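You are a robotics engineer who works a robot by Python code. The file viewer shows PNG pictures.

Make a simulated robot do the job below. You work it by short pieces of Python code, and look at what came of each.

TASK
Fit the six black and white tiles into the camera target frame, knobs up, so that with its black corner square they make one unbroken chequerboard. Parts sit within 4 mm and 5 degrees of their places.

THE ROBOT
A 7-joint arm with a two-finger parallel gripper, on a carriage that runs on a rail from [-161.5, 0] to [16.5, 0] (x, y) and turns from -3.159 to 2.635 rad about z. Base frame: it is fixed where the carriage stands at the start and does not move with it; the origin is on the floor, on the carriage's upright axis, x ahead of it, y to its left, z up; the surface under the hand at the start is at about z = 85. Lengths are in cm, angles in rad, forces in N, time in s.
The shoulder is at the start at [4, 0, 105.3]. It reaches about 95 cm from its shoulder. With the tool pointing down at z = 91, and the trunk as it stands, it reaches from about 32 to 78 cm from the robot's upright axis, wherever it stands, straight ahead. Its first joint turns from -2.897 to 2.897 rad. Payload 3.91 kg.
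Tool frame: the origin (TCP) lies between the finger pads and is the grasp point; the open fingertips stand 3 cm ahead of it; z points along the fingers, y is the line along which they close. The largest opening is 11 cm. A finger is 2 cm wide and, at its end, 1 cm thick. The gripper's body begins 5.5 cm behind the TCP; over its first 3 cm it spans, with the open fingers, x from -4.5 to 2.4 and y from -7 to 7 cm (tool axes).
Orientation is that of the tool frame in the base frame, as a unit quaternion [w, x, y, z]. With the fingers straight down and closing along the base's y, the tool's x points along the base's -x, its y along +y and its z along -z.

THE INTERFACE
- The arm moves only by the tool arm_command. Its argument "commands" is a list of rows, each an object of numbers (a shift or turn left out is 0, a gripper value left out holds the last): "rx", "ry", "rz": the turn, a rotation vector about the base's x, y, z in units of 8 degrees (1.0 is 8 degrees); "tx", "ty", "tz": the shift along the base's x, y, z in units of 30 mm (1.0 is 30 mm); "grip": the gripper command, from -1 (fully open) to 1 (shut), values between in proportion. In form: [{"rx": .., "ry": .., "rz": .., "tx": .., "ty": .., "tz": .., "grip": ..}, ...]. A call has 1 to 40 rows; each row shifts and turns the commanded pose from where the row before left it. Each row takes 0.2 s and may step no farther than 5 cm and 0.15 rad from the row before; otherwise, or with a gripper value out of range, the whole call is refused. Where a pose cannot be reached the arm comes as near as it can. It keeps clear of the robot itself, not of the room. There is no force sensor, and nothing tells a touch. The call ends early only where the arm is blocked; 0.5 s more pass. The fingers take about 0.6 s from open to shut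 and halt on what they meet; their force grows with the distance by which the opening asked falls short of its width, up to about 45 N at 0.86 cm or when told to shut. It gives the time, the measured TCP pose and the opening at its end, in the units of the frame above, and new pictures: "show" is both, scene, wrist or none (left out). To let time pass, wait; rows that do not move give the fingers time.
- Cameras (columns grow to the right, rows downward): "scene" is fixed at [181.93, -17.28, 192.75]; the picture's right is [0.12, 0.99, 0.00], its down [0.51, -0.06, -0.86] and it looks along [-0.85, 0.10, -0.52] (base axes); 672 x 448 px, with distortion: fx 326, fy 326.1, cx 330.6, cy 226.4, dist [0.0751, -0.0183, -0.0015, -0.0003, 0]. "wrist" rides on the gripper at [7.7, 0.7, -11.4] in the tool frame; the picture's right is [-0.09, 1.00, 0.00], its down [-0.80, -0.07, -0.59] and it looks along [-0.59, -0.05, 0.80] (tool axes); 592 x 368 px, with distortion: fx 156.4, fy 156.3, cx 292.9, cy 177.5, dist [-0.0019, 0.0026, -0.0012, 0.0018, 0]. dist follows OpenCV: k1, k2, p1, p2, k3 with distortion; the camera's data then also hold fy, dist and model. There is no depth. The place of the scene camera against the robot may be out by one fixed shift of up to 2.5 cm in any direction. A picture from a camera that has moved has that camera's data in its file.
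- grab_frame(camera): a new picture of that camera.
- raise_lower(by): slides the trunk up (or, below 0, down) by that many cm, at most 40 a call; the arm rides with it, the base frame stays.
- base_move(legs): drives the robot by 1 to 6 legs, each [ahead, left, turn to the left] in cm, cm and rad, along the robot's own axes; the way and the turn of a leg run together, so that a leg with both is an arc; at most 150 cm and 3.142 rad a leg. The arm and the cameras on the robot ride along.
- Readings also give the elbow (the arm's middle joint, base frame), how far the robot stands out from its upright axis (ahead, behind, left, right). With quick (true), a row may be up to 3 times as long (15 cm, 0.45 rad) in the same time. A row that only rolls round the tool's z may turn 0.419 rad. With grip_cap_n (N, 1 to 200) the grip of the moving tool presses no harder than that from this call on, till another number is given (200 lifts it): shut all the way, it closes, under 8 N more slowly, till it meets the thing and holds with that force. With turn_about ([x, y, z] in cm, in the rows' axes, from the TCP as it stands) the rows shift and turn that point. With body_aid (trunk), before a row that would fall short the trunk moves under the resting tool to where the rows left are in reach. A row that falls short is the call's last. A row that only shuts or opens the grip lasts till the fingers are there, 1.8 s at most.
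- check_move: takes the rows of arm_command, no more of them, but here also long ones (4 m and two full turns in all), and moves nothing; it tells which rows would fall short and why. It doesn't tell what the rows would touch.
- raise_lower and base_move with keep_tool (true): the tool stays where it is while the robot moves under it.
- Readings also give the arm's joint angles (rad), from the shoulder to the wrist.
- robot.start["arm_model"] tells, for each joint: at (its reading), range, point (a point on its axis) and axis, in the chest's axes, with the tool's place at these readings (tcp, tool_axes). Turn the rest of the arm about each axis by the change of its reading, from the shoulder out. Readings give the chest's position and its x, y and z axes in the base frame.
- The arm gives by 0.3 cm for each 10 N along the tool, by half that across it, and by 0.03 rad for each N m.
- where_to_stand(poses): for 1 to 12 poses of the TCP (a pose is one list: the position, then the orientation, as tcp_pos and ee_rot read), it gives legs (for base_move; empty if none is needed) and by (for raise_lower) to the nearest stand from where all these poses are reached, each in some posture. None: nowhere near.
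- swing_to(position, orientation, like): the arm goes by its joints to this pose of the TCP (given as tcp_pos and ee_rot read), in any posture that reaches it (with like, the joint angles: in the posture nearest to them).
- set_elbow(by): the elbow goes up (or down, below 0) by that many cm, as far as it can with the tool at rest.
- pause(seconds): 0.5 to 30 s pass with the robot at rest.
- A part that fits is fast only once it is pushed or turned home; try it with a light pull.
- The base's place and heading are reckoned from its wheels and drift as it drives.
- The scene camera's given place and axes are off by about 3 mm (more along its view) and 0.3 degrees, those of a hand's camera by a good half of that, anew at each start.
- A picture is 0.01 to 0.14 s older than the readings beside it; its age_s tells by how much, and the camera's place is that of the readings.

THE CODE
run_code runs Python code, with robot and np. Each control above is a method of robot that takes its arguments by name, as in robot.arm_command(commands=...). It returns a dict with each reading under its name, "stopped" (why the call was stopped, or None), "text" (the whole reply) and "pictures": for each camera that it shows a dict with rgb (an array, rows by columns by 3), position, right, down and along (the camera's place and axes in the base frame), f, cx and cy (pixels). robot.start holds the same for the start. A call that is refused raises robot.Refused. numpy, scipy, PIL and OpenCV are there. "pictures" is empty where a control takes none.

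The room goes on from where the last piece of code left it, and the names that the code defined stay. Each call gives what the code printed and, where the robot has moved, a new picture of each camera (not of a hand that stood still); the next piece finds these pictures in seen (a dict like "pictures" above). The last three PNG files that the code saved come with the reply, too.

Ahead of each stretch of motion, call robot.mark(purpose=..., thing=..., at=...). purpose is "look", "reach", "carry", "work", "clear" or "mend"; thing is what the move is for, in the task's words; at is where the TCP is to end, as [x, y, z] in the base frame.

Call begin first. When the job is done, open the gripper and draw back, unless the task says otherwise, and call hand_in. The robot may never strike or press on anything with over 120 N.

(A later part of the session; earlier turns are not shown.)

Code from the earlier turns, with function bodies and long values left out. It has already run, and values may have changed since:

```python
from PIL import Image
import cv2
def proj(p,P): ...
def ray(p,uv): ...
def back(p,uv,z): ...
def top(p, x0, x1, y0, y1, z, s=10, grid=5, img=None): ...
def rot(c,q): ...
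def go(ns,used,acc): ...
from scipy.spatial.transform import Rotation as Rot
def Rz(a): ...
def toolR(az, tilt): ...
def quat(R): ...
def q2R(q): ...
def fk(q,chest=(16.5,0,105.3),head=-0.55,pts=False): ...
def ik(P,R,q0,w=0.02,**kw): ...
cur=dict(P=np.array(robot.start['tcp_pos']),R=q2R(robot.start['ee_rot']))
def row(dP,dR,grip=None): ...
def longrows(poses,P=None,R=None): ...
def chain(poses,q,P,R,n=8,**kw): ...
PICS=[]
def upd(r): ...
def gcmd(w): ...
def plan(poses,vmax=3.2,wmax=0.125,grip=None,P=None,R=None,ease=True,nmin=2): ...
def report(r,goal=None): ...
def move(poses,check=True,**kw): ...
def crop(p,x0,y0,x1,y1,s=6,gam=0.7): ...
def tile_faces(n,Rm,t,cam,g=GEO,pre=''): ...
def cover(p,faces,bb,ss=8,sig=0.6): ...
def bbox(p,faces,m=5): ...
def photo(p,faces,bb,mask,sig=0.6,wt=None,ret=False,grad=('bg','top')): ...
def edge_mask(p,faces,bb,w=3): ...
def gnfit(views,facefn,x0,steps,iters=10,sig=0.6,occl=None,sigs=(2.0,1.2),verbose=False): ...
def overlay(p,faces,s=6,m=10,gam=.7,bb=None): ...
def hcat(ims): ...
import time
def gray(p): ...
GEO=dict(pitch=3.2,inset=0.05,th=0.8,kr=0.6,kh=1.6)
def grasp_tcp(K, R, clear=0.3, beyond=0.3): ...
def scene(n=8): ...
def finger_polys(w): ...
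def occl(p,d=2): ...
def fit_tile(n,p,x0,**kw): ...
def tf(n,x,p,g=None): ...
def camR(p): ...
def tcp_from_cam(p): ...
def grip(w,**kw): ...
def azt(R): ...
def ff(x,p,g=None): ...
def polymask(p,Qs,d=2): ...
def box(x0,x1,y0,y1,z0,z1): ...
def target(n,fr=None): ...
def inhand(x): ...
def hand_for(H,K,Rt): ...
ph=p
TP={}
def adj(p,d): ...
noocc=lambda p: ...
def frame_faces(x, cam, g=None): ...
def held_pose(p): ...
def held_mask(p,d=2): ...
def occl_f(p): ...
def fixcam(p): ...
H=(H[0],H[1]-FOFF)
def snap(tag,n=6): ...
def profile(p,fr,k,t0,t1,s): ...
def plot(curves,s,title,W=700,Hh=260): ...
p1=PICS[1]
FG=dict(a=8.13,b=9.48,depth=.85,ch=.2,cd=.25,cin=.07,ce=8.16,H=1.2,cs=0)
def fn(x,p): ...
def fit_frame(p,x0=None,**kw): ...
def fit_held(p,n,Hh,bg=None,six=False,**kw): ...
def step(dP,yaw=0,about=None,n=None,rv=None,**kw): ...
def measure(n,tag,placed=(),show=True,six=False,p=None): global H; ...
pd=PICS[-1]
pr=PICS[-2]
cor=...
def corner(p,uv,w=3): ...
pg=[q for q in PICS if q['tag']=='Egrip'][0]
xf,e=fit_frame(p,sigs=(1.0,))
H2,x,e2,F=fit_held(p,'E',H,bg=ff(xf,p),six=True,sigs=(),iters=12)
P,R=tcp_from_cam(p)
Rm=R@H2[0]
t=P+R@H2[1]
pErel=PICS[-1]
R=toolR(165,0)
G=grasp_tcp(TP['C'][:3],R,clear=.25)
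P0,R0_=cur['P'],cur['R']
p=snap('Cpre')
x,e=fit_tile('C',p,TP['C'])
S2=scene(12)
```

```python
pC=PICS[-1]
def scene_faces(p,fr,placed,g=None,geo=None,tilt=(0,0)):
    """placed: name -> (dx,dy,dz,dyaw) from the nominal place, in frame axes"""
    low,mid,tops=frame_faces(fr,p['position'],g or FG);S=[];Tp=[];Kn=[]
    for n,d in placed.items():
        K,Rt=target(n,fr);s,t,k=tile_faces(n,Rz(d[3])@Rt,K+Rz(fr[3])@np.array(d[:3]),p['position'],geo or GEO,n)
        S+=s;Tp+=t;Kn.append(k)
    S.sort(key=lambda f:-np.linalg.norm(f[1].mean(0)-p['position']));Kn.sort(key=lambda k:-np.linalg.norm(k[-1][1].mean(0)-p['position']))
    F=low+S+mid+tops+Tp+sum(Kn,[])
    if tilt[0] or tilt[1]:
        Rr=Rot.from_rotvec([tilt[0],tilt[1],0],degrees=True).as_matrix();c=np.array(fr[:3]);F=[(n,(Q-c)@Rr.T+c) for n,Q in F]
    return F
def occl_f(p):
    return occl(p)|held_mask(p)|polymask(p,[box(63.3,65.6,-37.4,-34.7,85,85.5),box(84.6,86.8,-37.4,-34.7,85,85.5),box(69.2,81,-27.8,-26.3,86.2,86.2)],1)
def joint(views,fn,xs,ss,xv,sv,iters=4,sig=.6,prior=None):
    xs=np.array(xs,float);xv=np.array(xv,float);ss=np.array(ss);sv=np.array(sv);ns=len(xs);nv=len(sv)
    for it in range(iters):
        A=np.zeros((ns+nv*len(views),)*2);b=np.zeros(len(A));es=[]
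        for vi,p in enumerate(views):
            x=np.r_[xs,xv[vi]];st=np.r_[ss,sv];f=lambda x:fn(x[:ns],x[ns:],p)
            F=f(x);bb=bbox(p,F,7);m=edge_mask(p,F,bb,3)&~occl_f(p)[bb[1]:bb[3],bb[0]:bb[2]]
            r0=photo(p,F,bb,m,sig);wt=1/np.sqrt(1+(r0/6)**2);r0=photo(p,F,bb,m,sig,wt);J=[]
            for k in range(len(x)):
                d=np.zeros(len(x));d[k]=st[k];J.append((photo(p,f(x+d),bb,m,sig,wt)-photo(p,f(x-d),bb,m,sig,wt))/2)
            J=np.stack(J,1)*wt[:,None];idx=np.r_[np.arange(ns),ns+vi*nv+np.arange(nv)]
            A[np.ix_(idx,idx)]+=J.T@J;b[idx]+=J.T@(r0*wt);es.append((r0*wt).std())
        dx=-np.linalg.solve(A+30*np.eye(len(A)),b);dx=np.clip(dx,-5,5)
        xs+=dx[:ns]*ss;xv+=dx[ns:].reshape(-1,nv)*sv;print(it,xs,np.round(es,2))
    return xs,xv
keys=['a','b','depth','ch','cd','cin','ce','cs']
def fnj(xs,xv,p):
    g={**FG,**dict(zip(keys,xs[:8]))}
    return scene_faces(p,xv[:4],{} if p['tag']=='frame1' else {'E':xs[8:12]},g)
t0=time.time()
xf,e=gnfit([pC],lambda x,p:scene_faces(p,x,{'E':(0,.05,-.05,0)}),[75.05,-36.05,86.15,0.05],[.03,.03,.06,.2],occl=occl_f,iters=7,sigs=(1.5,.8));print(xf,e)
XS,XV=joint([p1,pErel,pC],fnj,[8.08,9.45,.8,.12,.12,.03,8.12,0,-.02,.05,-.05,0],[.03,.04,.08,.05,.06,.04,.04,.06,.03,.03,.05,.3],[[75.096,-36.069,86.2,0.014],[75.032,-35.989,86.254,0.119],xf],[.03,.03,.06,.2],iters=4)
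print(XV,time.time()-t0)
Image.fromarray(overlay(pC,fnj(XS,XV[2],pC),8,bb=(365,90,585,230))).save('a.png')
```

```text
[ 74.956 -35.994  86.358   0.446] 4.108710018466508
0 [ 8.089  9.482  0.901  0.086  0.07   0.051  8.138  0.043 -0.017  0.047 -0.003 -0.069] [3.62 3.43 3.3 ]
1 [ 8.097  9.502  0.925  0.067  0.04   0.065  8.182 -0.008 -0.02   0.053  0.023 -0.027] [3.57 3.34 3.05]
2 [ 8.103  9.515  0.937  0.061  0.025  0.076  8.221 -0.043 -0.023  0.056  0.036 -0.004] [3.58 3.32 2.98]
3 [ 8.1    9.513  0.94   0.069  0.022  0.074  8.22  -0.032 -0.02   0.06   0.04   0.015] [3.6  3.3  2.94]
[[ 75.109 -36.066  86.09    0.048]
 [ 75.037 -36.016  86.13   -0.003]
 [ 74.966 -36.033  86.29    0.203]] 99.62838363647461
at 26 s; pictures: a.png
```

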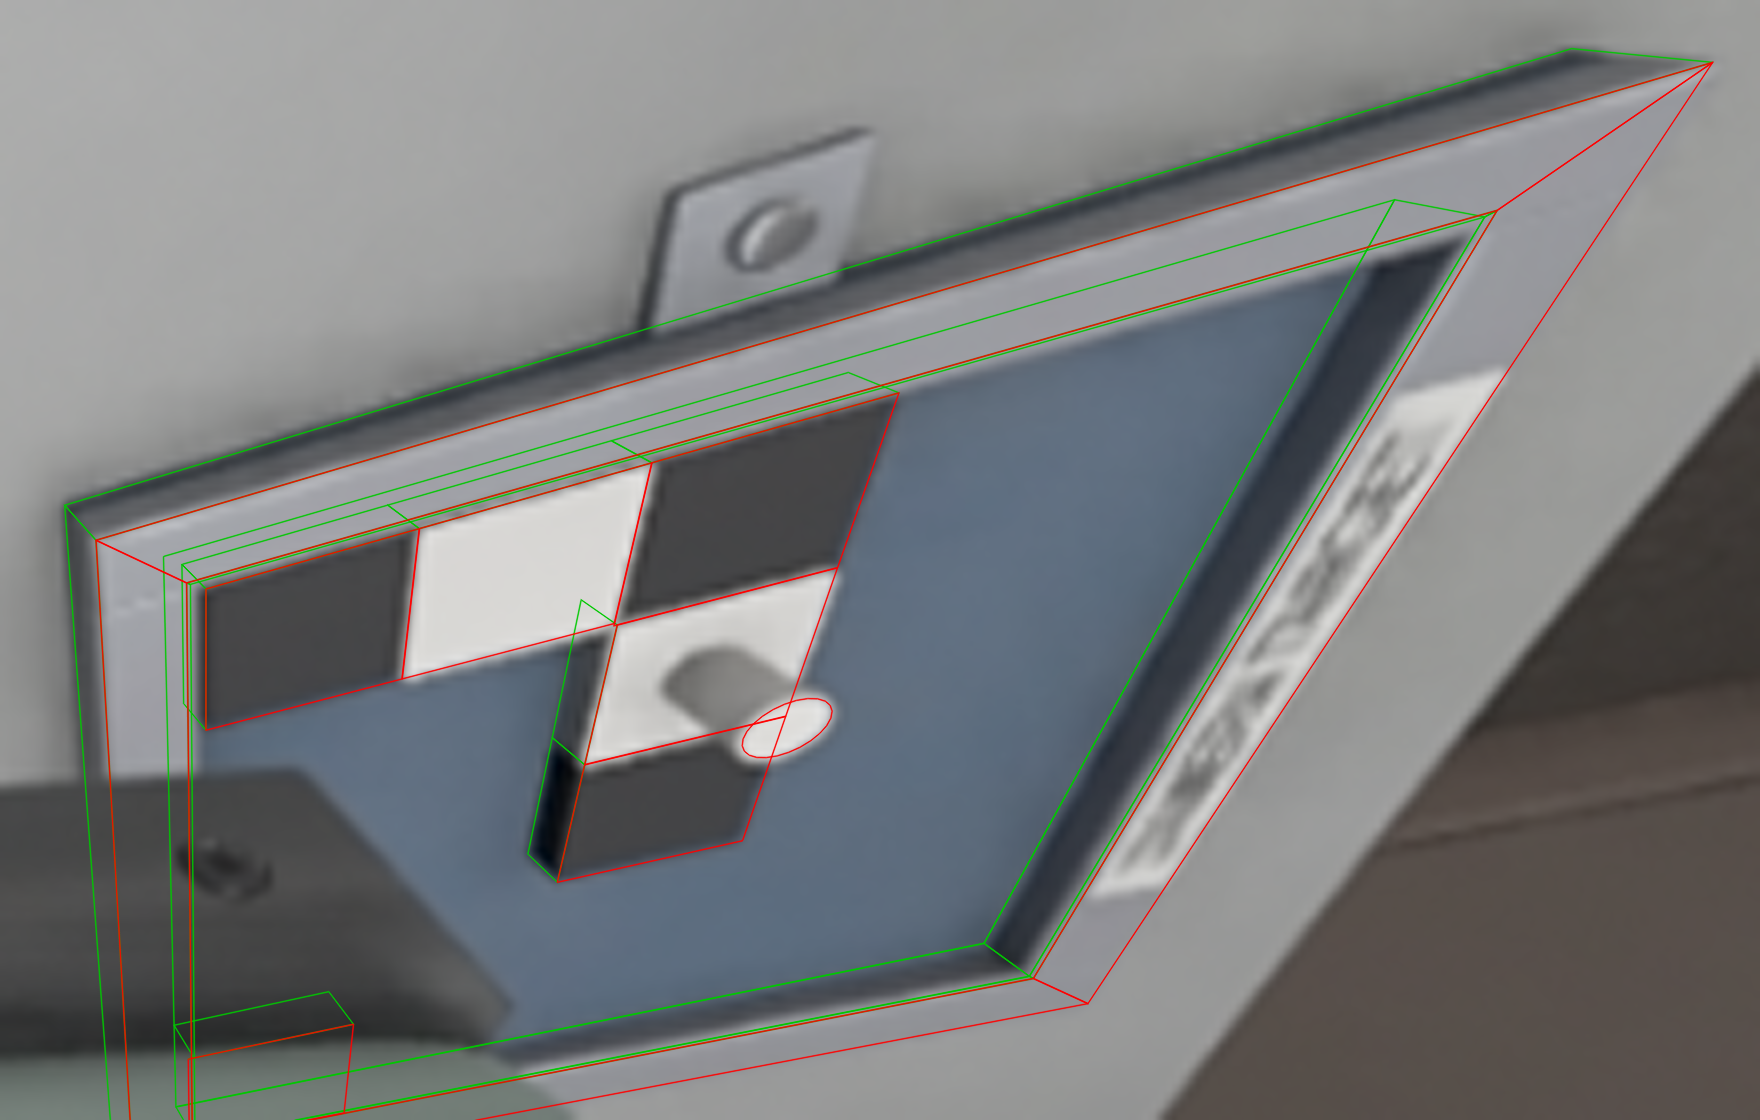

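```python
def esf(p,A,B,W=4,trim=0.15):
    """pixels near the 3D segment A-B: signed distance (px; + is to the right of A->B in the picture) and value"""
    a,b=proj(p,np.array([A,B]));L=np.linalg.norm(b-a);u=(b-a)/L;n=np.array([-u[1],u[0]])
    Y,X=np.mgrid[0:368,0:592];D=np.stack([X-a[0],Y-a[1]],-1);t=D@u/L;s=D@n
    m=(t>trim)&(t<1-trim)&(abs(s)<W)&~occl_f(p)
    return s[m],p['rgb'].mean(2)[m],n
def scat(s,v,title,W=560,Hh=270,rng=5):
    o=np.full((Hh,W,3),255,np.uint8)
    for a in range(-rng,rng+1):
        u=int((a+rng)/(2*rng)*W);cv2.line(o,(u,0),(u,Hh),(150,150,150) if a==0 else (220,220,220),1)
    for a,b in zip(s,v): cv2.circle(o,(int((a+rng)/(2*rng)*W),int(Hh-b*1.15)),1,(255,0,0),-1)
    cv2.putText(o,title,(5,15),0,.5,(0,0,0),1);return o
def FP(fr,P): return np.array(fr[:3])+np.array(P,float)@Rz(fr[3]).T
ims=[]
def add(p,fr,A,B,t):
    s,v,n=esf(p,FP(fr,A),FP(fr,B),5);A=np.array(A,float);B=np.array(B,float);mid=(A+B)/2
    ax=np.array([1,0,0]) if abs(A[0]-B[0])<1e-6 else np.array([0,1,0]);k=(proj(p,FP(fr,mid+.1*ax))-proj(p,FP(fr,mid)))@n*10
    ims.append(scat(s*np.sign(k),v,'%s %s  %.1f px/cm'%(p['tag'],t,abs(k))))
fr=XV[1];p=pErel
add(p,fr,(-7.9,-4.74,.04),(-4.9,-4.74,.04),'B|W y=-4.74')
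add(p,fr,(-7.9,-1.54,.04),(-4.9,-1.54,.04),'W|B y=-1.54')
add(p,fr,(-7.97,-4.7,.04),(-7.97,-1.6,.04),'rim|W x=-7.97')
add(p,fr,(-7.97,-7.9,.04),(-7.97,-4.8,.04),'rim|B x=-7.97')
add(p,fr,(-7.97,1.8,.04),(-7.97,7.8,.04),'rim|floor x=-7.97')
add(p,fr,(-7.9,-7.89,.04),(-4.9,-7.89,.04),'rim|B y=-7.89')
add(p,fr,(-4,-7.89,.04),(4,-7.89,.04),'rim|floor y=-7.89')
add(p,fr,(4.9,-7.89,.04),(7.5,-7.89,.04),'rim|square y=-7.89')
fr=XV[2];p=pC
add(p,fr,(-7.97,-4.7,.04),(-7.97,-1.6,.04),'rim|W x=-7.97')
add(p,fr,(-7.97,-7.9,.04),(-7.97,-4.8,.04),'rim|B x=-7.97')
add(p,fr,(-7.97,1.8,.04),(-7.97,7.8,.04),'rim|floor x=-7.97')
add(p,fr,(-7.9,-7.89,.04),(-4.9,-7.89,.04),'rim|B y=-7.89')
add(p,fr,(-4.8,-7.89,.04),(-3.5,-7.89,.04),'rim|floor y=-7.89')
add(p,fr,(-7.9,-4.74,.04),(-4.9,-4.74,.04),'B|W y=-4.74')
add(p,fr,(-7.9,-1.54,.04),(-4.9,-1.54,.04),'W|B y=-1.54')
Image.fromarray(np.vstack([np.hstack(ims[i:i+3]) for i in range(0,15,3)])).save('a.png')
```

```text
at 26 s; pictures: a.png
```

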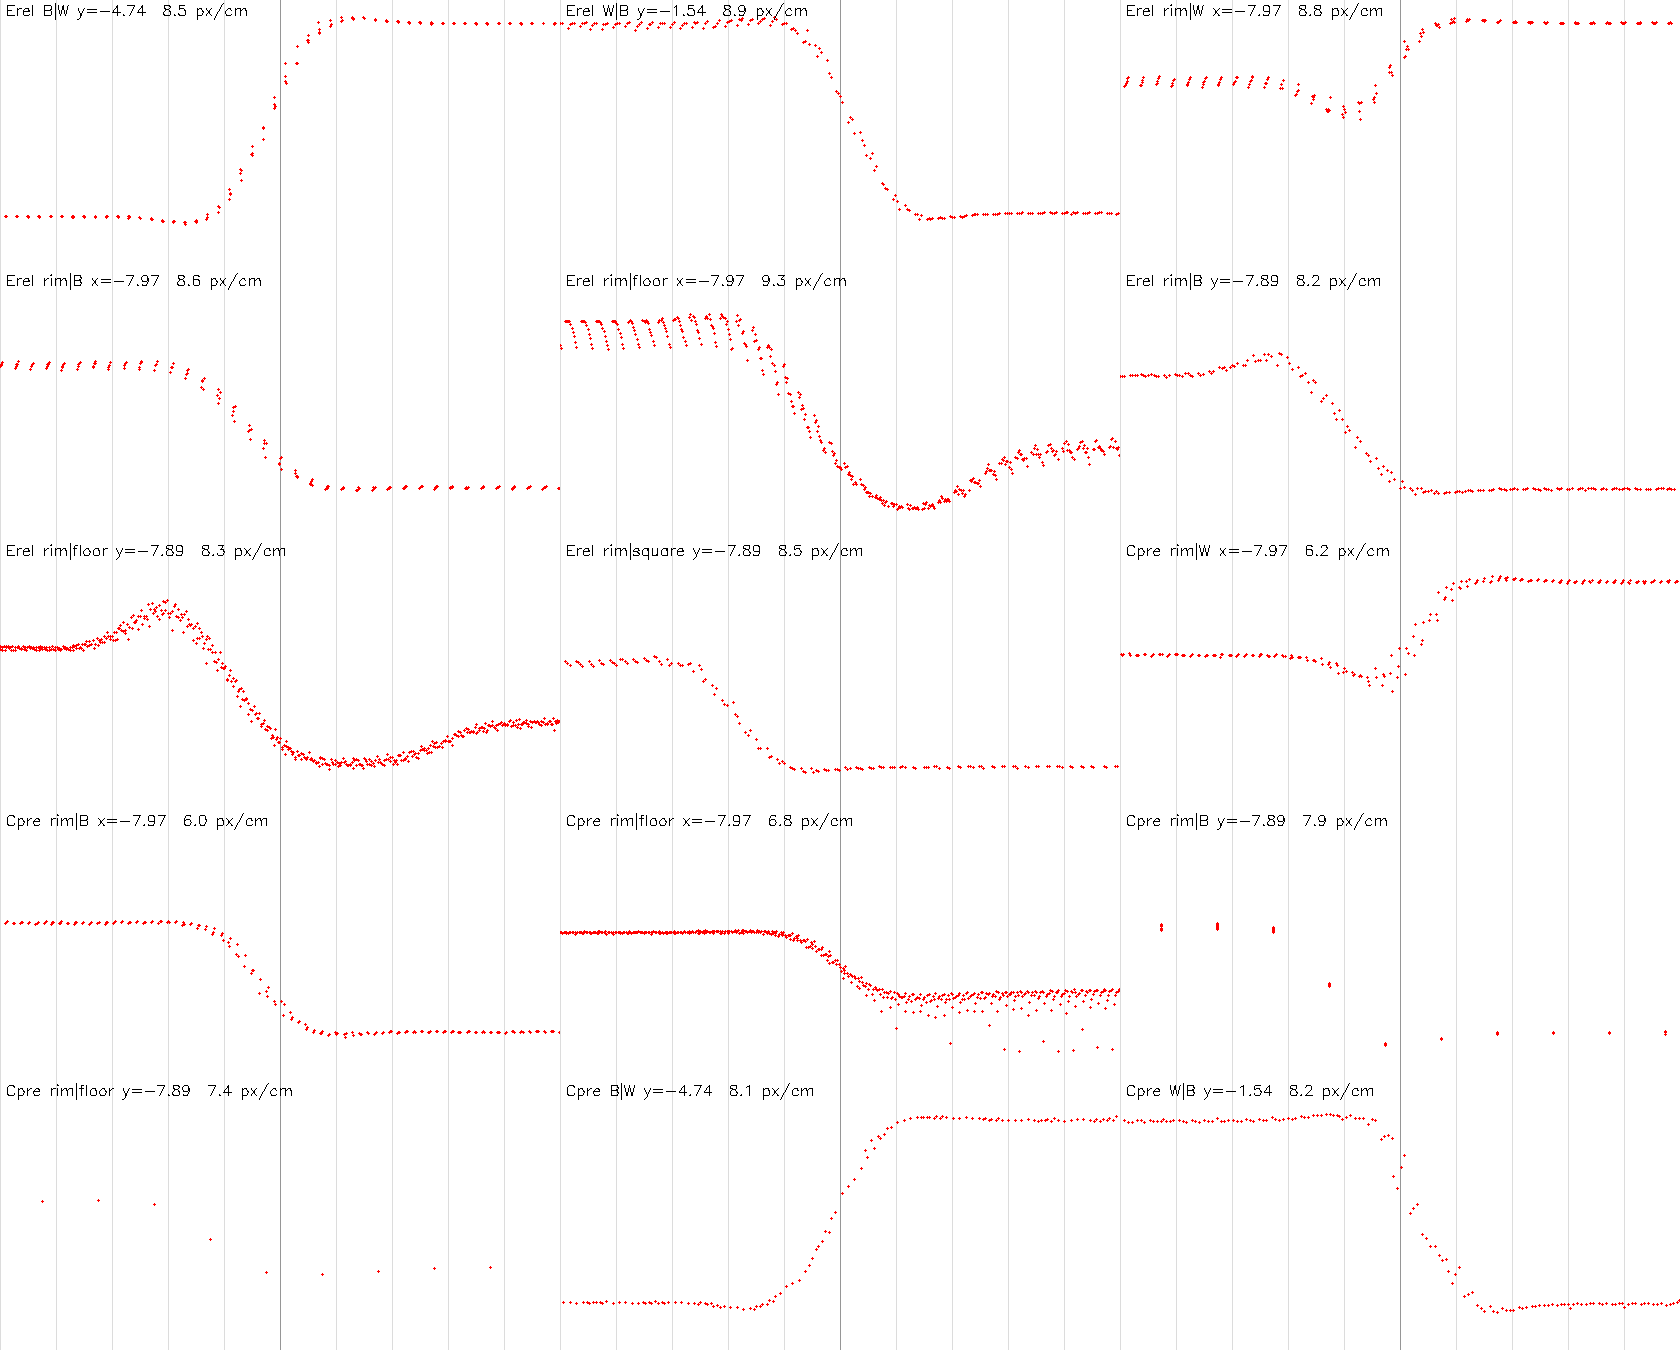

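```python
FG.update(a=8.07,b=9.5,depth=.85,ch=.09,cd=.08,cin=.06,ce=8.14,cs=0,H=1.2)
FR=np.array([75.04,-36.04,86.15,0.05]);PL={'E':np.array([-.02,.06,0.02,0.0])}
SIG=0.52
def fit_tile(n,p,x0,**kw):
    kw.setdefault('sig',SIG)
    return gnfit([p],lambda x,p:tf(n,x,p,GEO),x0,[.03,.03,.08,.4],occl=occl,**kw)
def pick(n,R,thing,clear=.25,beyond=.1):
    global H
    x=TP[n];G=grasp_tcp(x[:3],R,clear=clear,beyond=beyond)
    robot.mark(purpose='reach',thing=thing,at=list(G))
    r=move([(G,R)],vmax=1.3)
    if r is None: return
    pa=snap(n+'at');xa,e=fit_tile(n,pa,x,sigs=(1.,));kb=cur['R'].T@(xa[:3]-cur['P']);want=R.T@(x[:3]-G)
    print('at',xa,round(e,2),'knob in hand',kb,'wanted',want)
    if np.abs(kb-want).max()>0.3: print('NOT GRIPPED');return
    r=grip(0)
    p=snap(n+'grip');x,e=fit_tile(n,p,xa,sigs=());H=inhand(x);print('gripped',x,round(e,2),H[1]);p['held']=(n,H)
    Image.fromarray(hcat([overlay(pa,tf(n,xa,pa),7),overlay(p,tf(n,x,p),7)])).save('a.png')
TP['C'],e=fit_tile('C',pC,TP['C'],sigs=());print(TP['C'],azt(cur['R']))
pick('C',toolR(azt(cur['R']),0),'L-shaped tile')
```

```text
[ 60.005 -54.654  85.641 -57.97 ] 165.0543425973663
t 27.4 P [60.03, -54.71, 88.87] grip 3.57 q [0.536, 0.972, 0.342, 1.159, -0.321, 1.066, -0.485] chest z 105.15 stopped None
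 err [ 0.025 -0.056 -0.021] [0.242 0.084 0.014]
at [ 59.959 -54.71   85.55  -58.473] 4.43 knob in hand [ 0.056 -0.033  3.359] wanted [0.   0.   3.25]
t 28.0 P [60.04, -54.69, 88.92] grip 1.13 q [0.534, 0.967, 0.34, 1.166, -0.325, 1.056, -0.482] chest z 105.15 stopped None
gripped [ 60.025 -54.777  85.496 -58.037] 4.21 [0.037 0.014 3.472]
at 28 s; pictures: scene, wrist, a.png
```

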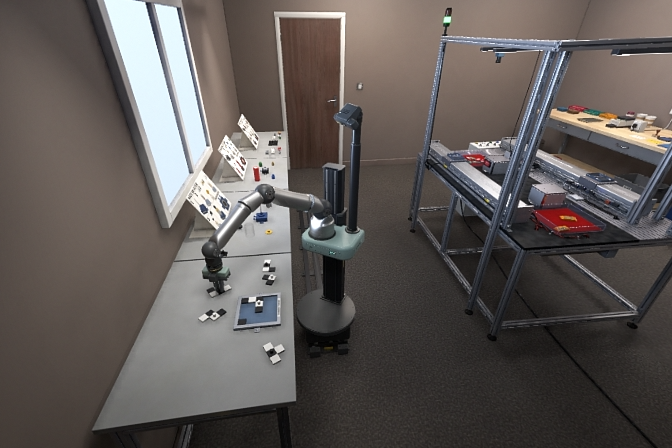

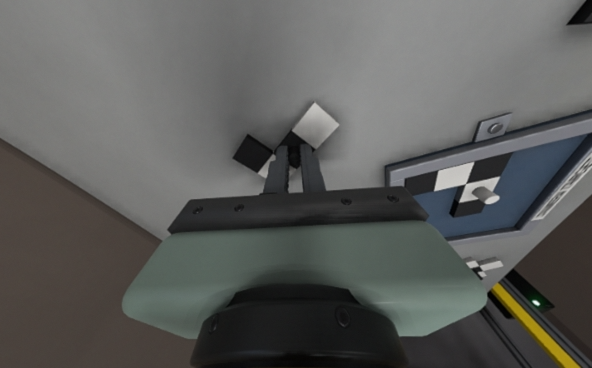

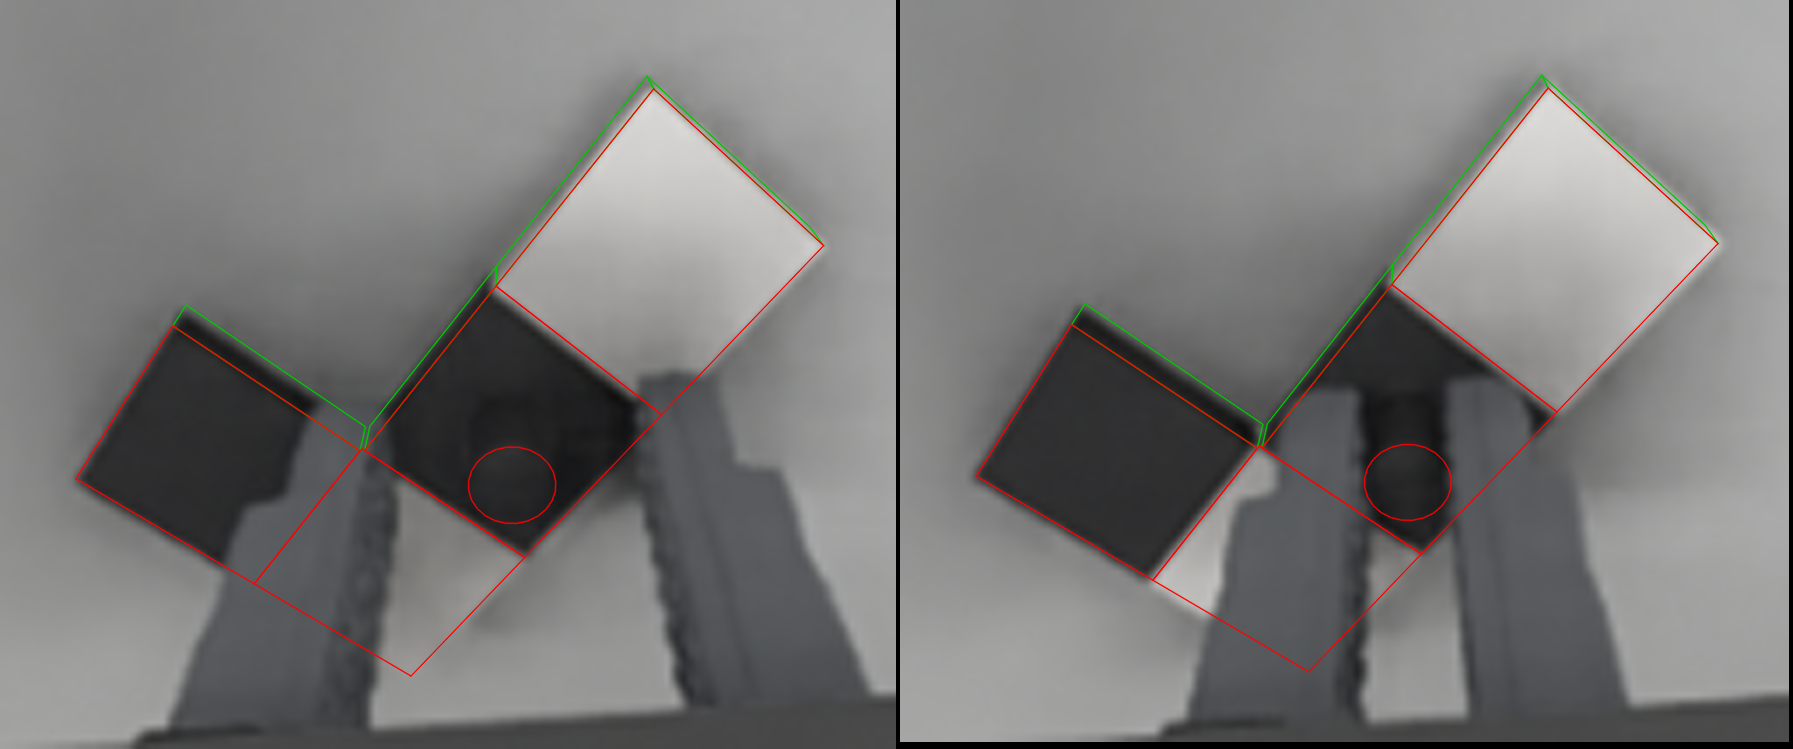

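```python
import re
def cover2(p,faces,bb,ids,ss=8,sig=.52):
    x0,y0,x1,y1=bb;lab=np.zeros(((y1-y0)*ss,(x1-x0)*ss),np.uint8)
    for nme,Q in faces:
        if nme not in ids: nme=ids['_alias'](nme)
        if nme is None: continue
        uv=(proj(p,Q)-[x0,y0]+.5)*ss-.5
        # shrink by the half sub-pixel that fillPoly adds
        c=uv.mean(0);d=uv-c;uv=c+d*np.clip(1-.45/np.maximum(np.linalg.norm(d,axis=1,keepdims=True),1),0,1)*1.0 if False else uv
        cv2.fillPoly(lab,[np.round(uv*16).astype(np.int32)],ids[nme],lineType=cv2.LINE_8,shift=4)
    K=max(v for k,v in ids.items() if k!='_alias')+1
    h,w=y1-y0,x1-x0
    idx=(np.arange(h*ss)//ss)[:,None]*w+(np.arange(w*ss)//ss)[None,:]
    cnt=np.bincount((idx*K+lab).ravel(),minlength=h*w*K).reshape(h,w,K).astype(np.float32)/ss**2
    return cv2.GaussianBlur(cnt,(0,0),sig).reshape(h,w,K)
RHO=0.22
def fit2(p,facefn,x0,steps,mask_out=None,iters=6,sig=.52,grid=12,prior=None,ret=False,W=3):
    x=np.array(x0,float);steps=np.array(steps,float);G=gray(p)
    for it in range(iters):
        F=facefn(x,p);bb=bbox(p,F,7)
        if mask_out is not None:
            ys,xs=np.where(~mask_out);bb=(max(bb[0],xs.min()-3),max(bb[1],ys.min()-3),min(bb[2],xs.max()+4),min(bb[3],ys.max()+4));bb=tuple(int(v) for v in bb)
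        ids={'bg':0}
        for nme,_ in F: ids.setdefault(nme,len(ids))
        names=list(ids);ids['_alias']=lambda n:None
        C=cover2(p,F,bb,ids,sig=sig)
        m=cv2.dilate(((C>.15)&(C<.85)).any(2).astype(np.uint8),np.ones((2*W+1,2*W+1),np.uint8))>0
        if mask_out is not None: m&=~mask_out[bb[1]:bb[3],bb[0]:bb[2]]
        Y,X=np.where(m);b=G[bb[1]:bb[3],bb[0]:bb[2]][m].astype(float);Cm=C[m].astype(float)
        gx=np.arange(0,bb[2]-bb[0]+grid,grid);gy=np.arange(0,bb[3]-bb[1]+grid,grid)
        Bx=np.clip(1-abs(X[:,None]-gx)/grid,0,1);By=np.clip(1-abs(Y[:,None]-gy)/grid,0,1);B=(Bx[:,:,None]*By[:,None,:]).reshape(len(X),-1)
        ao=cv2.GaussianBlur(1-C[...,0],(0,0),3.5)[m]
        # basis: list of (class index, spatial function, ridge)
        bas=[]
        for k,nme in enumerate(names):
            if Cm[:,k].sum()<.3: continue
            side=re.search(r's[wb]\d$',nme)
            if side: bas.append((k,np.ones(len(X)),4.));continue
            bas.append((k,np.ones(len(X)),1e-3))
            if nme=='bg': bas.append((k,ao,.05))
            if Cm[:,k].sum()>25 and not nme.startswith(('cham','in','cs')) and 'ks' not in nme:
                for j in np.where((B*Cm[:,k:k+1]).sum(0)>1.5)[0]: bas.append((k,B[:,j],.3))
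        tie=np.eye(len(names))
        for k,nme in enumerate(names):
            s_=re.search(r'^(.*)s([wb])\d$',nme)
            if s_ and s_.group(1)+'top'+s_.group(2) in ids: tie[k,ids[s_.group(1)+'top'+s_.group(2)]]=RHO
            if nme.startswith('cham') and 'ftop'+nme[-1] in ids: tie[k,ids['ftop'+nme[-1]]]=1.0
        ks=np.array([t[0] for t in bas]);Sp=np.stack([t[1] for t in bas],1);lam=np.array([t[2] for t in bas])
        for i,t_ in enumerate(bas):
            if names[t_[0]].startswith('cham'): lam[i]=6.
        des=lambda Cm:(Cm@tie)[:,ks]*Sp
        A=des(Cm);w=np.ones(len(b))
        for _ in range(3):
            Aw=A*w[:,None];N=Aw.T@Aw+np.diag(lam);co=np.linalg.solve(N,Aw.T@(b*w));r=A@co-b;w=1/np.sqrt(1+(r/8)**2)
        J=[]
        for k in range(len(x)):
            d=np.zeros(len(x));d[k]=steps[k]
            J.append((des((cover2(p,facefn(x+d,p),bb,ids,sig=sig)[m]-cover2(p,facefn(x-d,p),bb,ids,sig=sig)[m]).astype(float))@co)/2)
        J=np.stack(J,1)*w[:,None];Aw=A*w[:,None];N=Aw.T@Aw+np.diag(lam)
        AJ=Aw.T@J;NiAJ=np.linalg.solve(N,AJ);Hh=J.T@J-AJ.T@NiAJ;g=J.T@(r*w)-NiAJ.T@(Aw.T@(r*w)+lam*co)
        if prior is not None:
            pw=(3*(r*w).std()*steps/np.array(prior))**2;Hh=Hh+np.diag(pw);g=g+pw*(x-np.array(x0))/steps
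        dx=-np.linalg.solve(Hh+1e-6*np.eye(len(x)),g);x=x+np.clip(dx,-4,4)*steps
        if np.abs(dx).max()<.08: break
    if ret: return x,(r*w).std(),(bb,m,r)
    return x,(r*w).std()
def fit_tile2(n,p,x0,**kw): return fit2(p,lambda x,p:tf(n,x,p,GEO),x0,[.03,.03,.06,.4],occl(p),**kw)
t0=time.time()
for tag,n,x0 in [('Cpre','C',[60.0,-54.65,85.65,-58]),('Cat','C',[59.96,-54.71,85.6,-58.2]),('Cgrip','C',[60.02,-54.77,85.55,-58.1]),('frame1','C',[60.05,-54.68,85.74,-58.1]),('frame1','F',[97.93,-29.74,85.65,26.3]),('Epre2','E',[90.33,-50.95,85.63,9.6]),('Egrip','E',[90.5,-50.86,85.63,9.6])]:
    p=[q for q in PICS if q['tag']==tag][-1];x,e=fit_tile2(n,p,x0,iters=8);P,R=tcp_from_cam(p);print(tag,n,x,round(e,2),R.T@(x[:3]-P))
print(time.time()-t0)
for tag,n,x0 in [('Cpre','C',[60.0,-54.65,85.65,-58]),('Epre2','E',[90.33,-50.95,85.63,9.6]),('Ehover','B',[53.73,-30.95,85.8,-19.67]),('Ehover','D',[76.08,-54.45,85.66,-44.2]),('frame1','C',[60.05,-54.68,85.74,-58.1])]:
    p=[q for q in PICS if q['tag']==tag][-1]
    x,e=fit2(p,lambda x,p:tf(n,x,p,{**GEO,'inset':x[4],'th':x[5]}),x0+[.05,.8],[.03,.03,.06,.4,.02,.06],occl(p),iters=8);print(tag,n,x,round(e,2))
```

```text
Cpre C [ 59.993 -54.669  85.694 -58.252] 1.65 [-0.179  0.084  6.753]
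Cat C [ 59.932 -54.72   85.69  -58.205] 1.7 [ 0.08  -0.05   3.219]
Cgrip C [ 59.958 -54.758  85.727 -58.046] 1.88 [0.107 0.014 3.241]
frame1 C [ 60.038 -54.701  85.714 -58.131] 2.43 [ 4.777 21.495 13.481]
frame1 F [ 98.013 -29.723  85.564  26.326] 2.25 [ 11.965 -23.294  16.366]
Epre2 E [ 90.338 -50.969  85.627   9.589] 2.35 [-3.009 -0.57   6.37 ]
Egrip E [ 90.486 -50.87   85.682   9.774] 1.99 [-1.278  0.009  3.02 ]
4.484551191329956
Cpre C [ 59.986 -54.672  85.714 -58.228   0.05    0.774] 1.67
Epre2 E [ 90.341 -50.969  85.622   9.625   0.046   0.8  ] 2.35
Ehover B [ 53.59  -30.949  85.685 -19.86    0.045   0.796] 2.76
Ehover D [ 76.076 -54.455  85.66  -44.183   0.049   0.793] 2.69
frame1 C [ 60.033 -54.708  85.706 -58.133   0.05    0.796] 2.4
at 28 s; pictures: none, as the robot has not moved
```

```python
pg=[q for q in PICS if q['tag']=='Cgrip'][-1]
xg,e=fit_tile2('C',pg,[59.958,-54.758,85.72,-58.1]);H=inhand(xg);pg['held']=('C',H);print(H[1])
for tag in ['Erel','Cpre','Cat']:
    p=[q for q in PICS if q['tag']==tag][-1]
    fn=lambda x,p:scene_faces(p,x[:4],{'E':[x[4],x[5],0,x[6]]},{**FG,'a':x[7],'b':x[8],'depth':x[9]})
    x,e=fit2(p,fn,[75.0,-36.03,86.15,0.05,-.02,.06,0,8.07,9.5,.85],[.03,.03,.06,.2,.03,.03,.3,.03,.04,.08],occl_f(p),iters=10);print(tag,x,round(e,2))
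p=p1
fn=lambda x,p:scene_faces(p,[x[0],x[1],86.1,x[2]],{},{**FG,'a':x[3],'b':x[4],'depth':x[5],'cin':x[6],'ce':x[7]})
x,e=fit2(p,fn,[75.1,-36.06,0.05,8.07,9.5,.85,.06,8.14],[.03,.03,.2,.03,.04,.08,.04,.04],occl_f(p),iters=10);print(x,round(e,2))
```

```text
[0.112 0.013 3.23 ]
Erel [ 75.044 -35.974  86.222   0.035  -0.03    0.033   0.027   8.089   9.458   0.972] 2.41
Cpre [ 75.106 -35.96   86.241  -0.034  -0.023   0.047   0.134   8.038   9.621   0.805] 2.31
Cat [ 75.118 -35.932  86.139   0.022   0.01    0.031   0.247   8.006   9.638   0.833] 2.37
[ 75.086 -36.056   0.087   8.116   9.492   1.022   0.111   8.188] 2.02
at 28 s; pictures: none, as the robot has not moved
```

```python
FG.update(a=8.06,b=9.52,depth=.85,cin=.07,ce=8.15)
FR=np.array([75.06,-36.0,86.18,0.04]);PL={'E':np.array([-.02,.04,0.0,0.05])}
def fit_frame2(p,x0=None,placed=None,coarse=True):
    placed=PL if placed is None else placed;x0=FR if x0 is None else x0
    fn=lambda x,p:scene_faces(p,x,placed);M=occl_f(p)
    if coarse:
        q=dict(p);q['rgb']=cv2.GaussianBlur(p['rgb'],(0,0),1.3);x0,e=fit2(q,fn,x0,[.06,.06,.1,.3],M,iters=4,sig=1.4,grid=30,W=4)
    return fit2(p,fn,x0,[.03,.03,.06,.2],M,iters=8)
def fit_held2(p,n,Hh,bg=None,six=False,prior=None):
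    P,R=tcp_from_cam(p);Rm=R@Hh[0];t=P+R@Hh[1]
    def pose(x): return Rot.from_rotvec(np.r_[x[4:6] if six else [0,0],x[3]],degrees=True).as_matrix()@Rm,t+x[:3]
    def fn(x,p):
        s,tp,k=tile_faces(n,*pose(x),p['position'],GEO,'h');return (bg or [])+s+tp+k
    s,tp,k=tile_faces(n,Rm,t,p['position'],GEO);near=polymask(p,[f[1] for f in s+tp],4)
    N=6 if six else 4
    x,e=fit2(p,fn,np.zeros(N),[.03,.03,.06,.3,1,1][:N],occl(p)|~near,iters=8,prior=prior)
    Rm2,t2=pose(x);return (Rm2,t2),x,e,fn(x,p)
def measure(n,tag,p=None,bb=(150,0,440,215),s=5):
    p=p or snap(tag);p['held']=(n,H)
    xf,e=fit_frame2(p);bg=scene_faces(p,xf,PL);K,Rt=target(n,xf)
    _,Rm0,t0=held_pose(p)
    print('frame',xf,round(e,2));print('as gripped: tile - target',t0-K,'rot',Rot.from_matrix(Rm0@Rt.T).as_rotvec(degrees=True))
    (R6,t6),x6,e6,_=fit_held2(p,n,H,bg,six=True)
    (Rm,t),x,e2,F=fit_held2(p,n,H,bg)
    d=t-K;yaw=Rot.from_matrix(Rm@Rt.T).as_rotvec(degrees=True)[2]
    print('in-hand change',x,round(e2,2),' six',x6,round(e6,2));print('TILE - TARGET',d,'yaw',round(yaw,2))
    Image.fromarray(np.vstack([overlay(p,F,s,bb=bb),crop(p,*bb,s)])).save('a.png')
    return d,yaw,t
def carry(n,thing,off=(0,0),hover=1.3,lift=3.6,turn=None,vmax=2.6):
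    K,Rt=target(n);Gh=hand_for(H,K+[off[0],off[1],hover],Rt)
    P0,R0_=cur['P'],cur['R'];k0=P0+R0_@H[1];k1=K+[off[0],off[1],0];Rt0=R0_@H[0]
    da=(np.degrees(np.arctan2(Rt[1,0],Rt[0,0])-np.arctan2(Rt0[1,0],Rt0[0,0]))+180)%360-180 if turn is None else turn
    zt=FR[2]+lift;poses=[]
    for f,fa,z in [(0.02,0,k0[2]+2.2),(.25,.27,zt+.6),(.5,.54,zt+1.0),(.75,.8,zt+.7),(.97,1,zt-.4)]:
        k=k0+(k1-k0)*f;k[2]=z;poses.append(hand_for(H,k,Rz(da*fa)@Rt0))
    poses.append(Gh);print('turn',round(da,1),'az',round(azt(Gh[1]),1))
    robot.mark(purpose='carry',thing=thing,at=list(Gh[0]-[0,0,hover]))
    return move(poses,vmax=vmax,wmax=0.125)
r=carry('C','L-shaped tile')
if r: d,yw,t=measure('C','Chover')
```

```text
turn -121.9 az 43.3
t 32.4 P [75.09, -42.33, 90.61] grip 1.13 q [0.026, 0.991, -0.086, 1.026, 0.08, 1.129, 1.71] chest z 105.43 stopped None
 err [ 0.103  0.149 -0.1  ] [-0.103 -0.197  0.033]
frame [ 74.885 -36.113  86.185   0.072] 2.74
as gripped: tile - target [0.206 0.143 1.142] rot [ 0.083 -0.037  0.125]
in-hand change [-0.034 -0.003 -0.048 -0.075] 1.65  six [-0.027  0.005 -0.02   0.013 -0.041 -0.294] 1.65
TILE - TARGET [0.172 0.14  1.094] yaw 0.05
at 32 s; pictures: scene, wrist
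```

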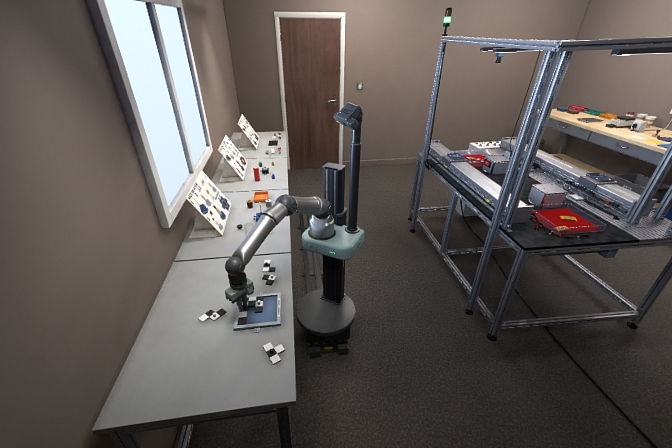

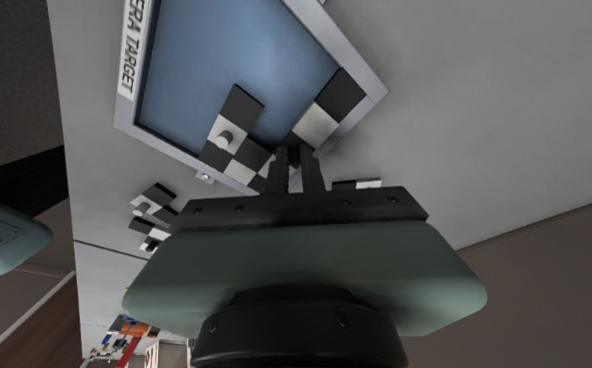

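```python
p=PICS[-1]
xf,e=fit_frame2(p)
def fit_placed(p,n,xf,six=False):
    K,Rt=target(n,xf);s,tp,k=tile_faces(n,Rt,K,p['position'],GEO);near=polymask(p,[f[1] for f in s+tp],4)
    d0=PL.get(n,np.zeros(4))
    return fit2(p,lambda x,p:scene_faces(p,xf,{**PL,n:x}),d0,[.03,.03,.06,.3],occl_f(p)|~near,iters=8)
print('E',fit_placed(p,'E',xf))
x,e=fit2(p,lambda x,p:scene_faces(p,x[:4],{'E':[x[4],x[5],0,x[6]]},{**FG,'cin':x[7],'a':x[8]}),np.r_[xf,-.02,.04,.05,.07,8.06],[.03,.03,.06,.2,.03,.03,.3,.03,.03],occl_f(p),iters=8);print(x,e)
(Rm,t),x,e2,F=fit_held2(p,'C',H,scene_faces(p,xf,PL))
Image.fromarray(overlay(p,F,5,bb=(105,0,400,215))).save('c.png')
```

```text
E (array([-0.015,  0.047,  0.009,  0.126]), np.float64(2.372824660214156))
[ 74.841 -36.146  86.13    0.12   -0.009   0.091   0.129   0.042   8.113] 2.650323821721021
at 32 s; pictures: c.png
```

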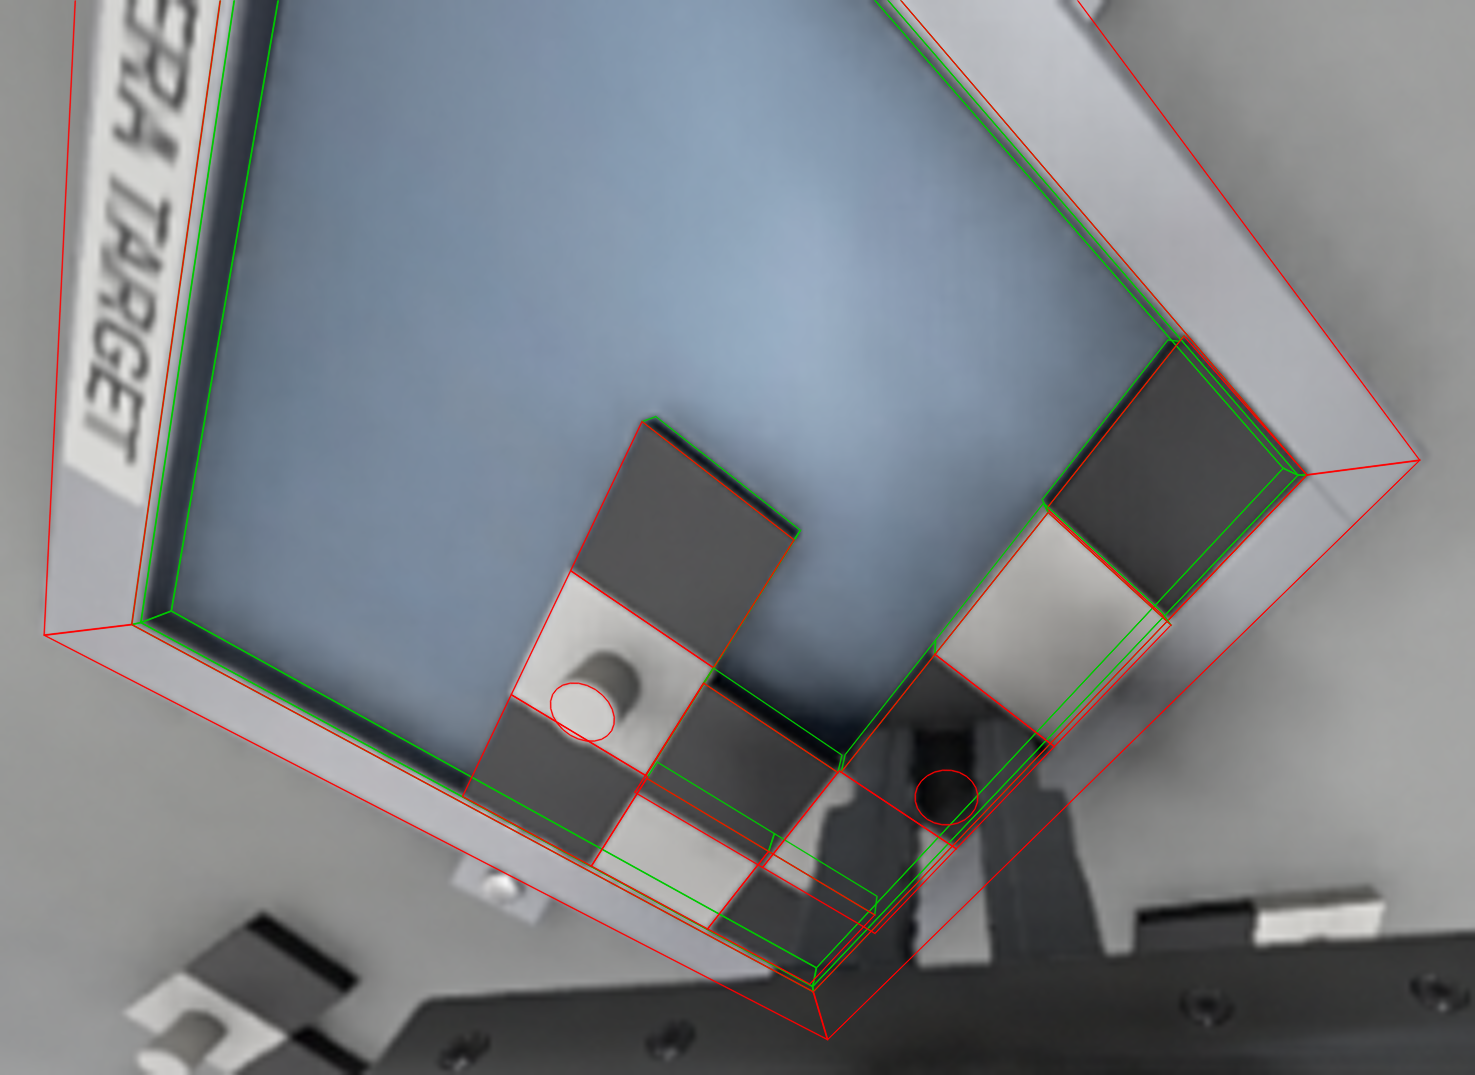

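```python
r=step([-0.185,-0.12,-0.13],yaw=-0.05,about=t,nmin=2)
d,yw,t=measure('C','Crim',bb=(190,40,400,215),s=5)
want=np.array([-0.01,0.02])
if np.abs(d[:2]-want).max()<0.07 and abs(yw)<0.5:
    r=step([*(want-d[:2]),-d[2]-0.03],yaw=-yw*0.7,about=t,vmax=0.35)
    d,yw,t=measure('C','Cdown',bb=(190,40,400,215),s=5)
```

```text
t 33.0 P [74.88, -42.44, 90.36] grip 1.13 q [0.028, 0.99, -0.086, 1.033, 0.082, 1.124, 1.714] chest z 105.43 stopped None
 err [ 0.045  0.134 -0.067] [-0.187 -0.159 -0.478]
frame [ 74.941 -36.101  86.131   0.014] 2.78
as gripped: tile - target [0.044 0.066 1.025] rot [ 0.122 -0.115 -0.34 ]
in-hand change [-0.035 -0.01  -0.066  0.008] 1.71  six [-0.036 -0.006 -0.048  0.013 -0.423  0.162] 1.71
TILE - TARGET [0.008 0.055 0.96 ] yaw -0.33
t 34.1 P [74.77, -42.39, 89.44] grip 1.13 q [0.028, 1.002, -0.086, 1.037, 0.082, 1.11, 1.705] chest z 105.43 stopped None
 err [-0.114  0.166  0.044] [-0.226 -0.082  0.273]
frame [ 74.973 -36.232  86.225   0.116] 2.9
as gripped: tile - target [-0.012  0.082  0.085] rot [ 0.097 -0.001  0.008]
in-hand change [-0.034  0.001 -0.     0.111] 2.0  six [-0.035  0.002 -0.009  0.03   0.031  0.228] 1.99
TILE - TARGET [-0.046  0.084  0.085] yaw 0.12
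at 34 s; pictures: scene, wrist, a.png
```

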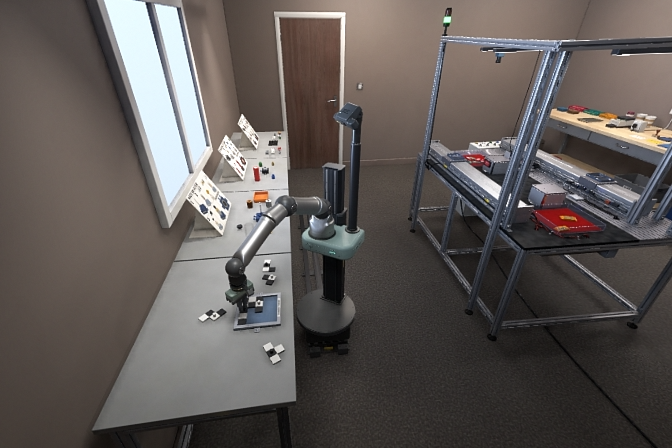

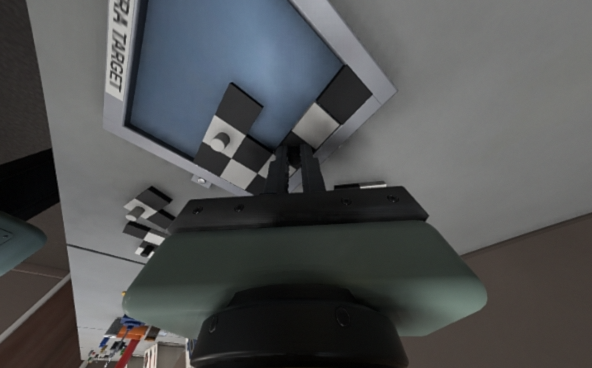

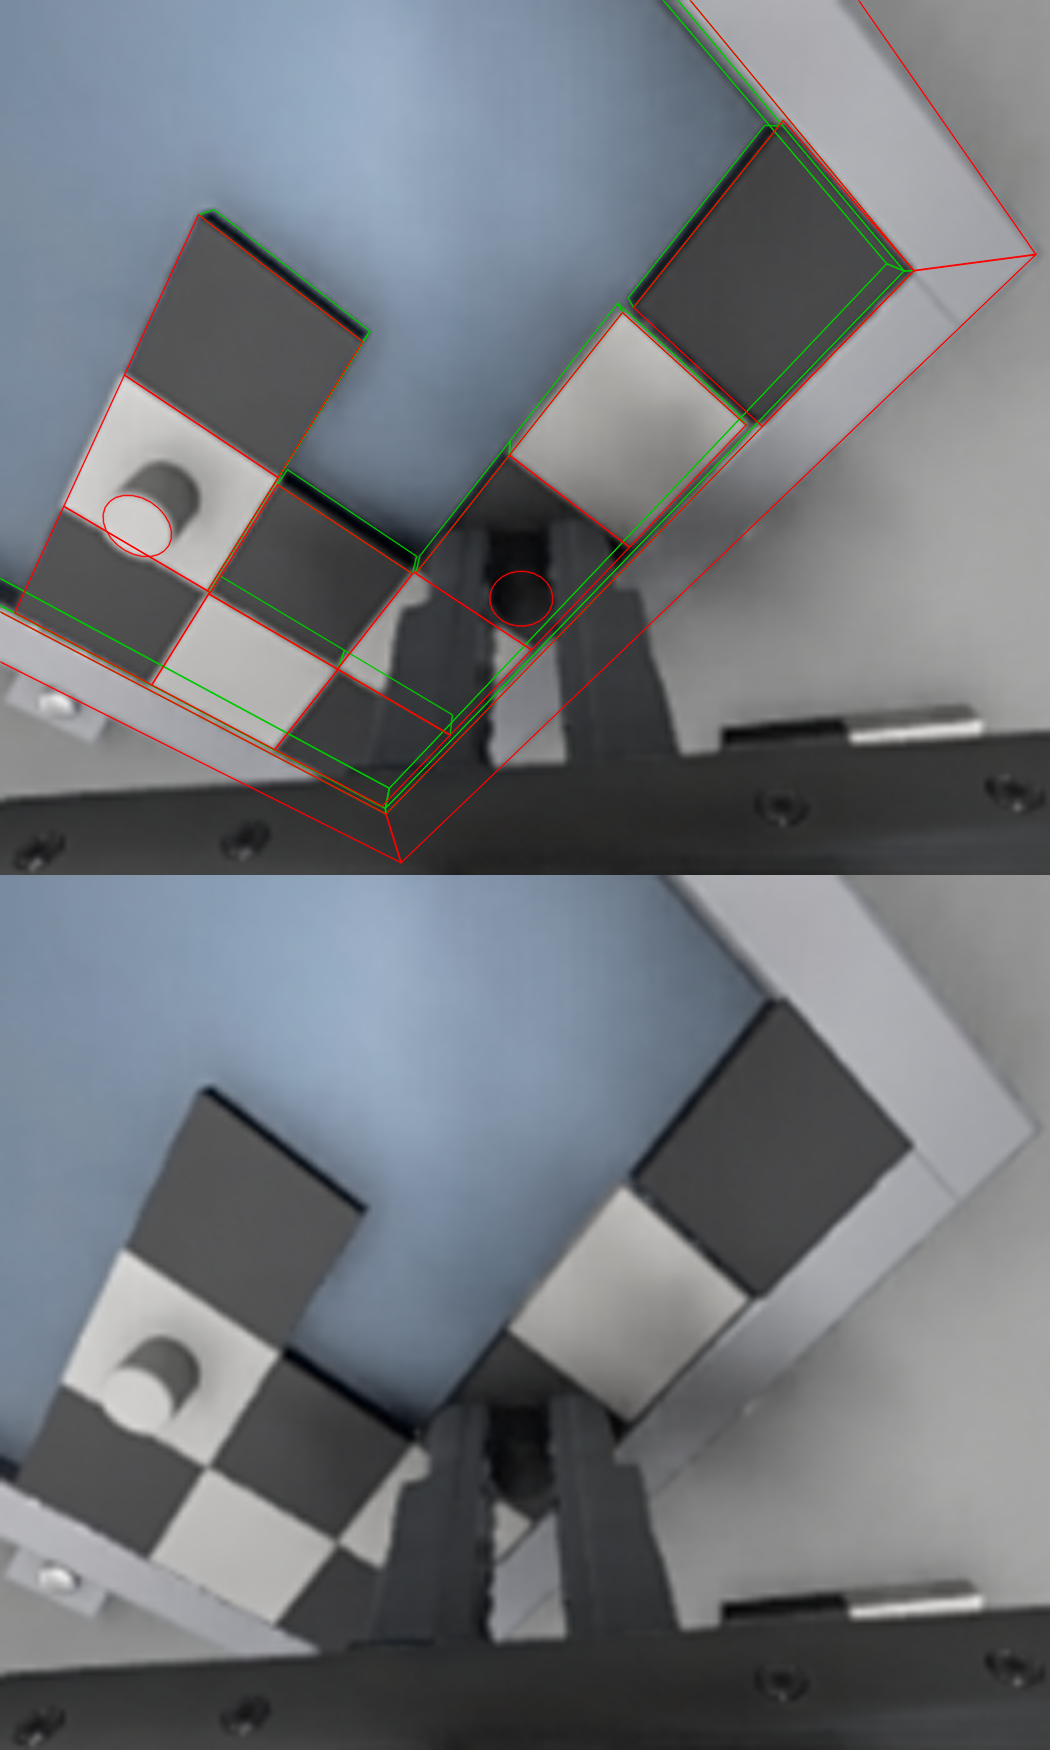

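```python
r=step([0.0,-0.17,-0.08],nmin=2)
d,yw,t=measure('C','Chome',bb=(190,40,400,215),s=5)
robot.mark(purpose='clear',thing='L-shaped tile',at=list(cur['P']))
r=grip(3.2)
def survey(p,new=None,d0=None):
    p['held']=None
    if new: PL[new]=np.array(d0,float)
    xf,e=fit_frame2(p);print('frame',xf,round(e,2));out={}
    for n in PL:
        try:
            x,e=fit_placed(p,n,xf);out[n]=x;print('  ',n,x,round(e,2))
        except Exception as ex: print('  ',n,'not seen')
    return xf,out
p=snap('Crel');xf,out=survey(p,'C',[d[0],d[1],0,yw])
Image.fromarray(crop(p,105,0,410,215,5)).save('a.png')
```

```text
t 34.7 P [74.91, -42.53, 89.46] grip 1.13 q [0.03, 1.007, -0.086, 1.028, 0.082, 1.115, 1.705] chest z 105.43 stopped None
 err [0.013 0.274 0.   ] [-0.136 -0.047 -0.051]
frame [ 74.968 -36.084  86.184  -0.053] 2.64
as gripped: tile - target [ 0.099 -0.026  0.148] rot [ 0.031 -0.133  0.213]
in-hand change [-0.044 -0.015 -0.101  0.039] 1.7  six [-0.043 -0.016 -0.093 -0.033 -0.142  0.235] 1.69
TILE - TARGET [ 0.055 -0.041  0.046] yaw 0.25
t 35.3 P [74.93, -42.63, 89.4] grip 3.14 q [0.03, 1.007, -0.086, 1.026, 0.082, 1.114, 1.705] chest z 105.43 stopped None
frame [ 74.987 -36.142  86.241  -0.107] 2.62
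   E [-0.01   0.058  0.039  0.171] 2.44
   C [ 0.087 -0.003  0.088 -0.27 ] 1.82
at 35 s; pictures: scene, wrist, a.png
```

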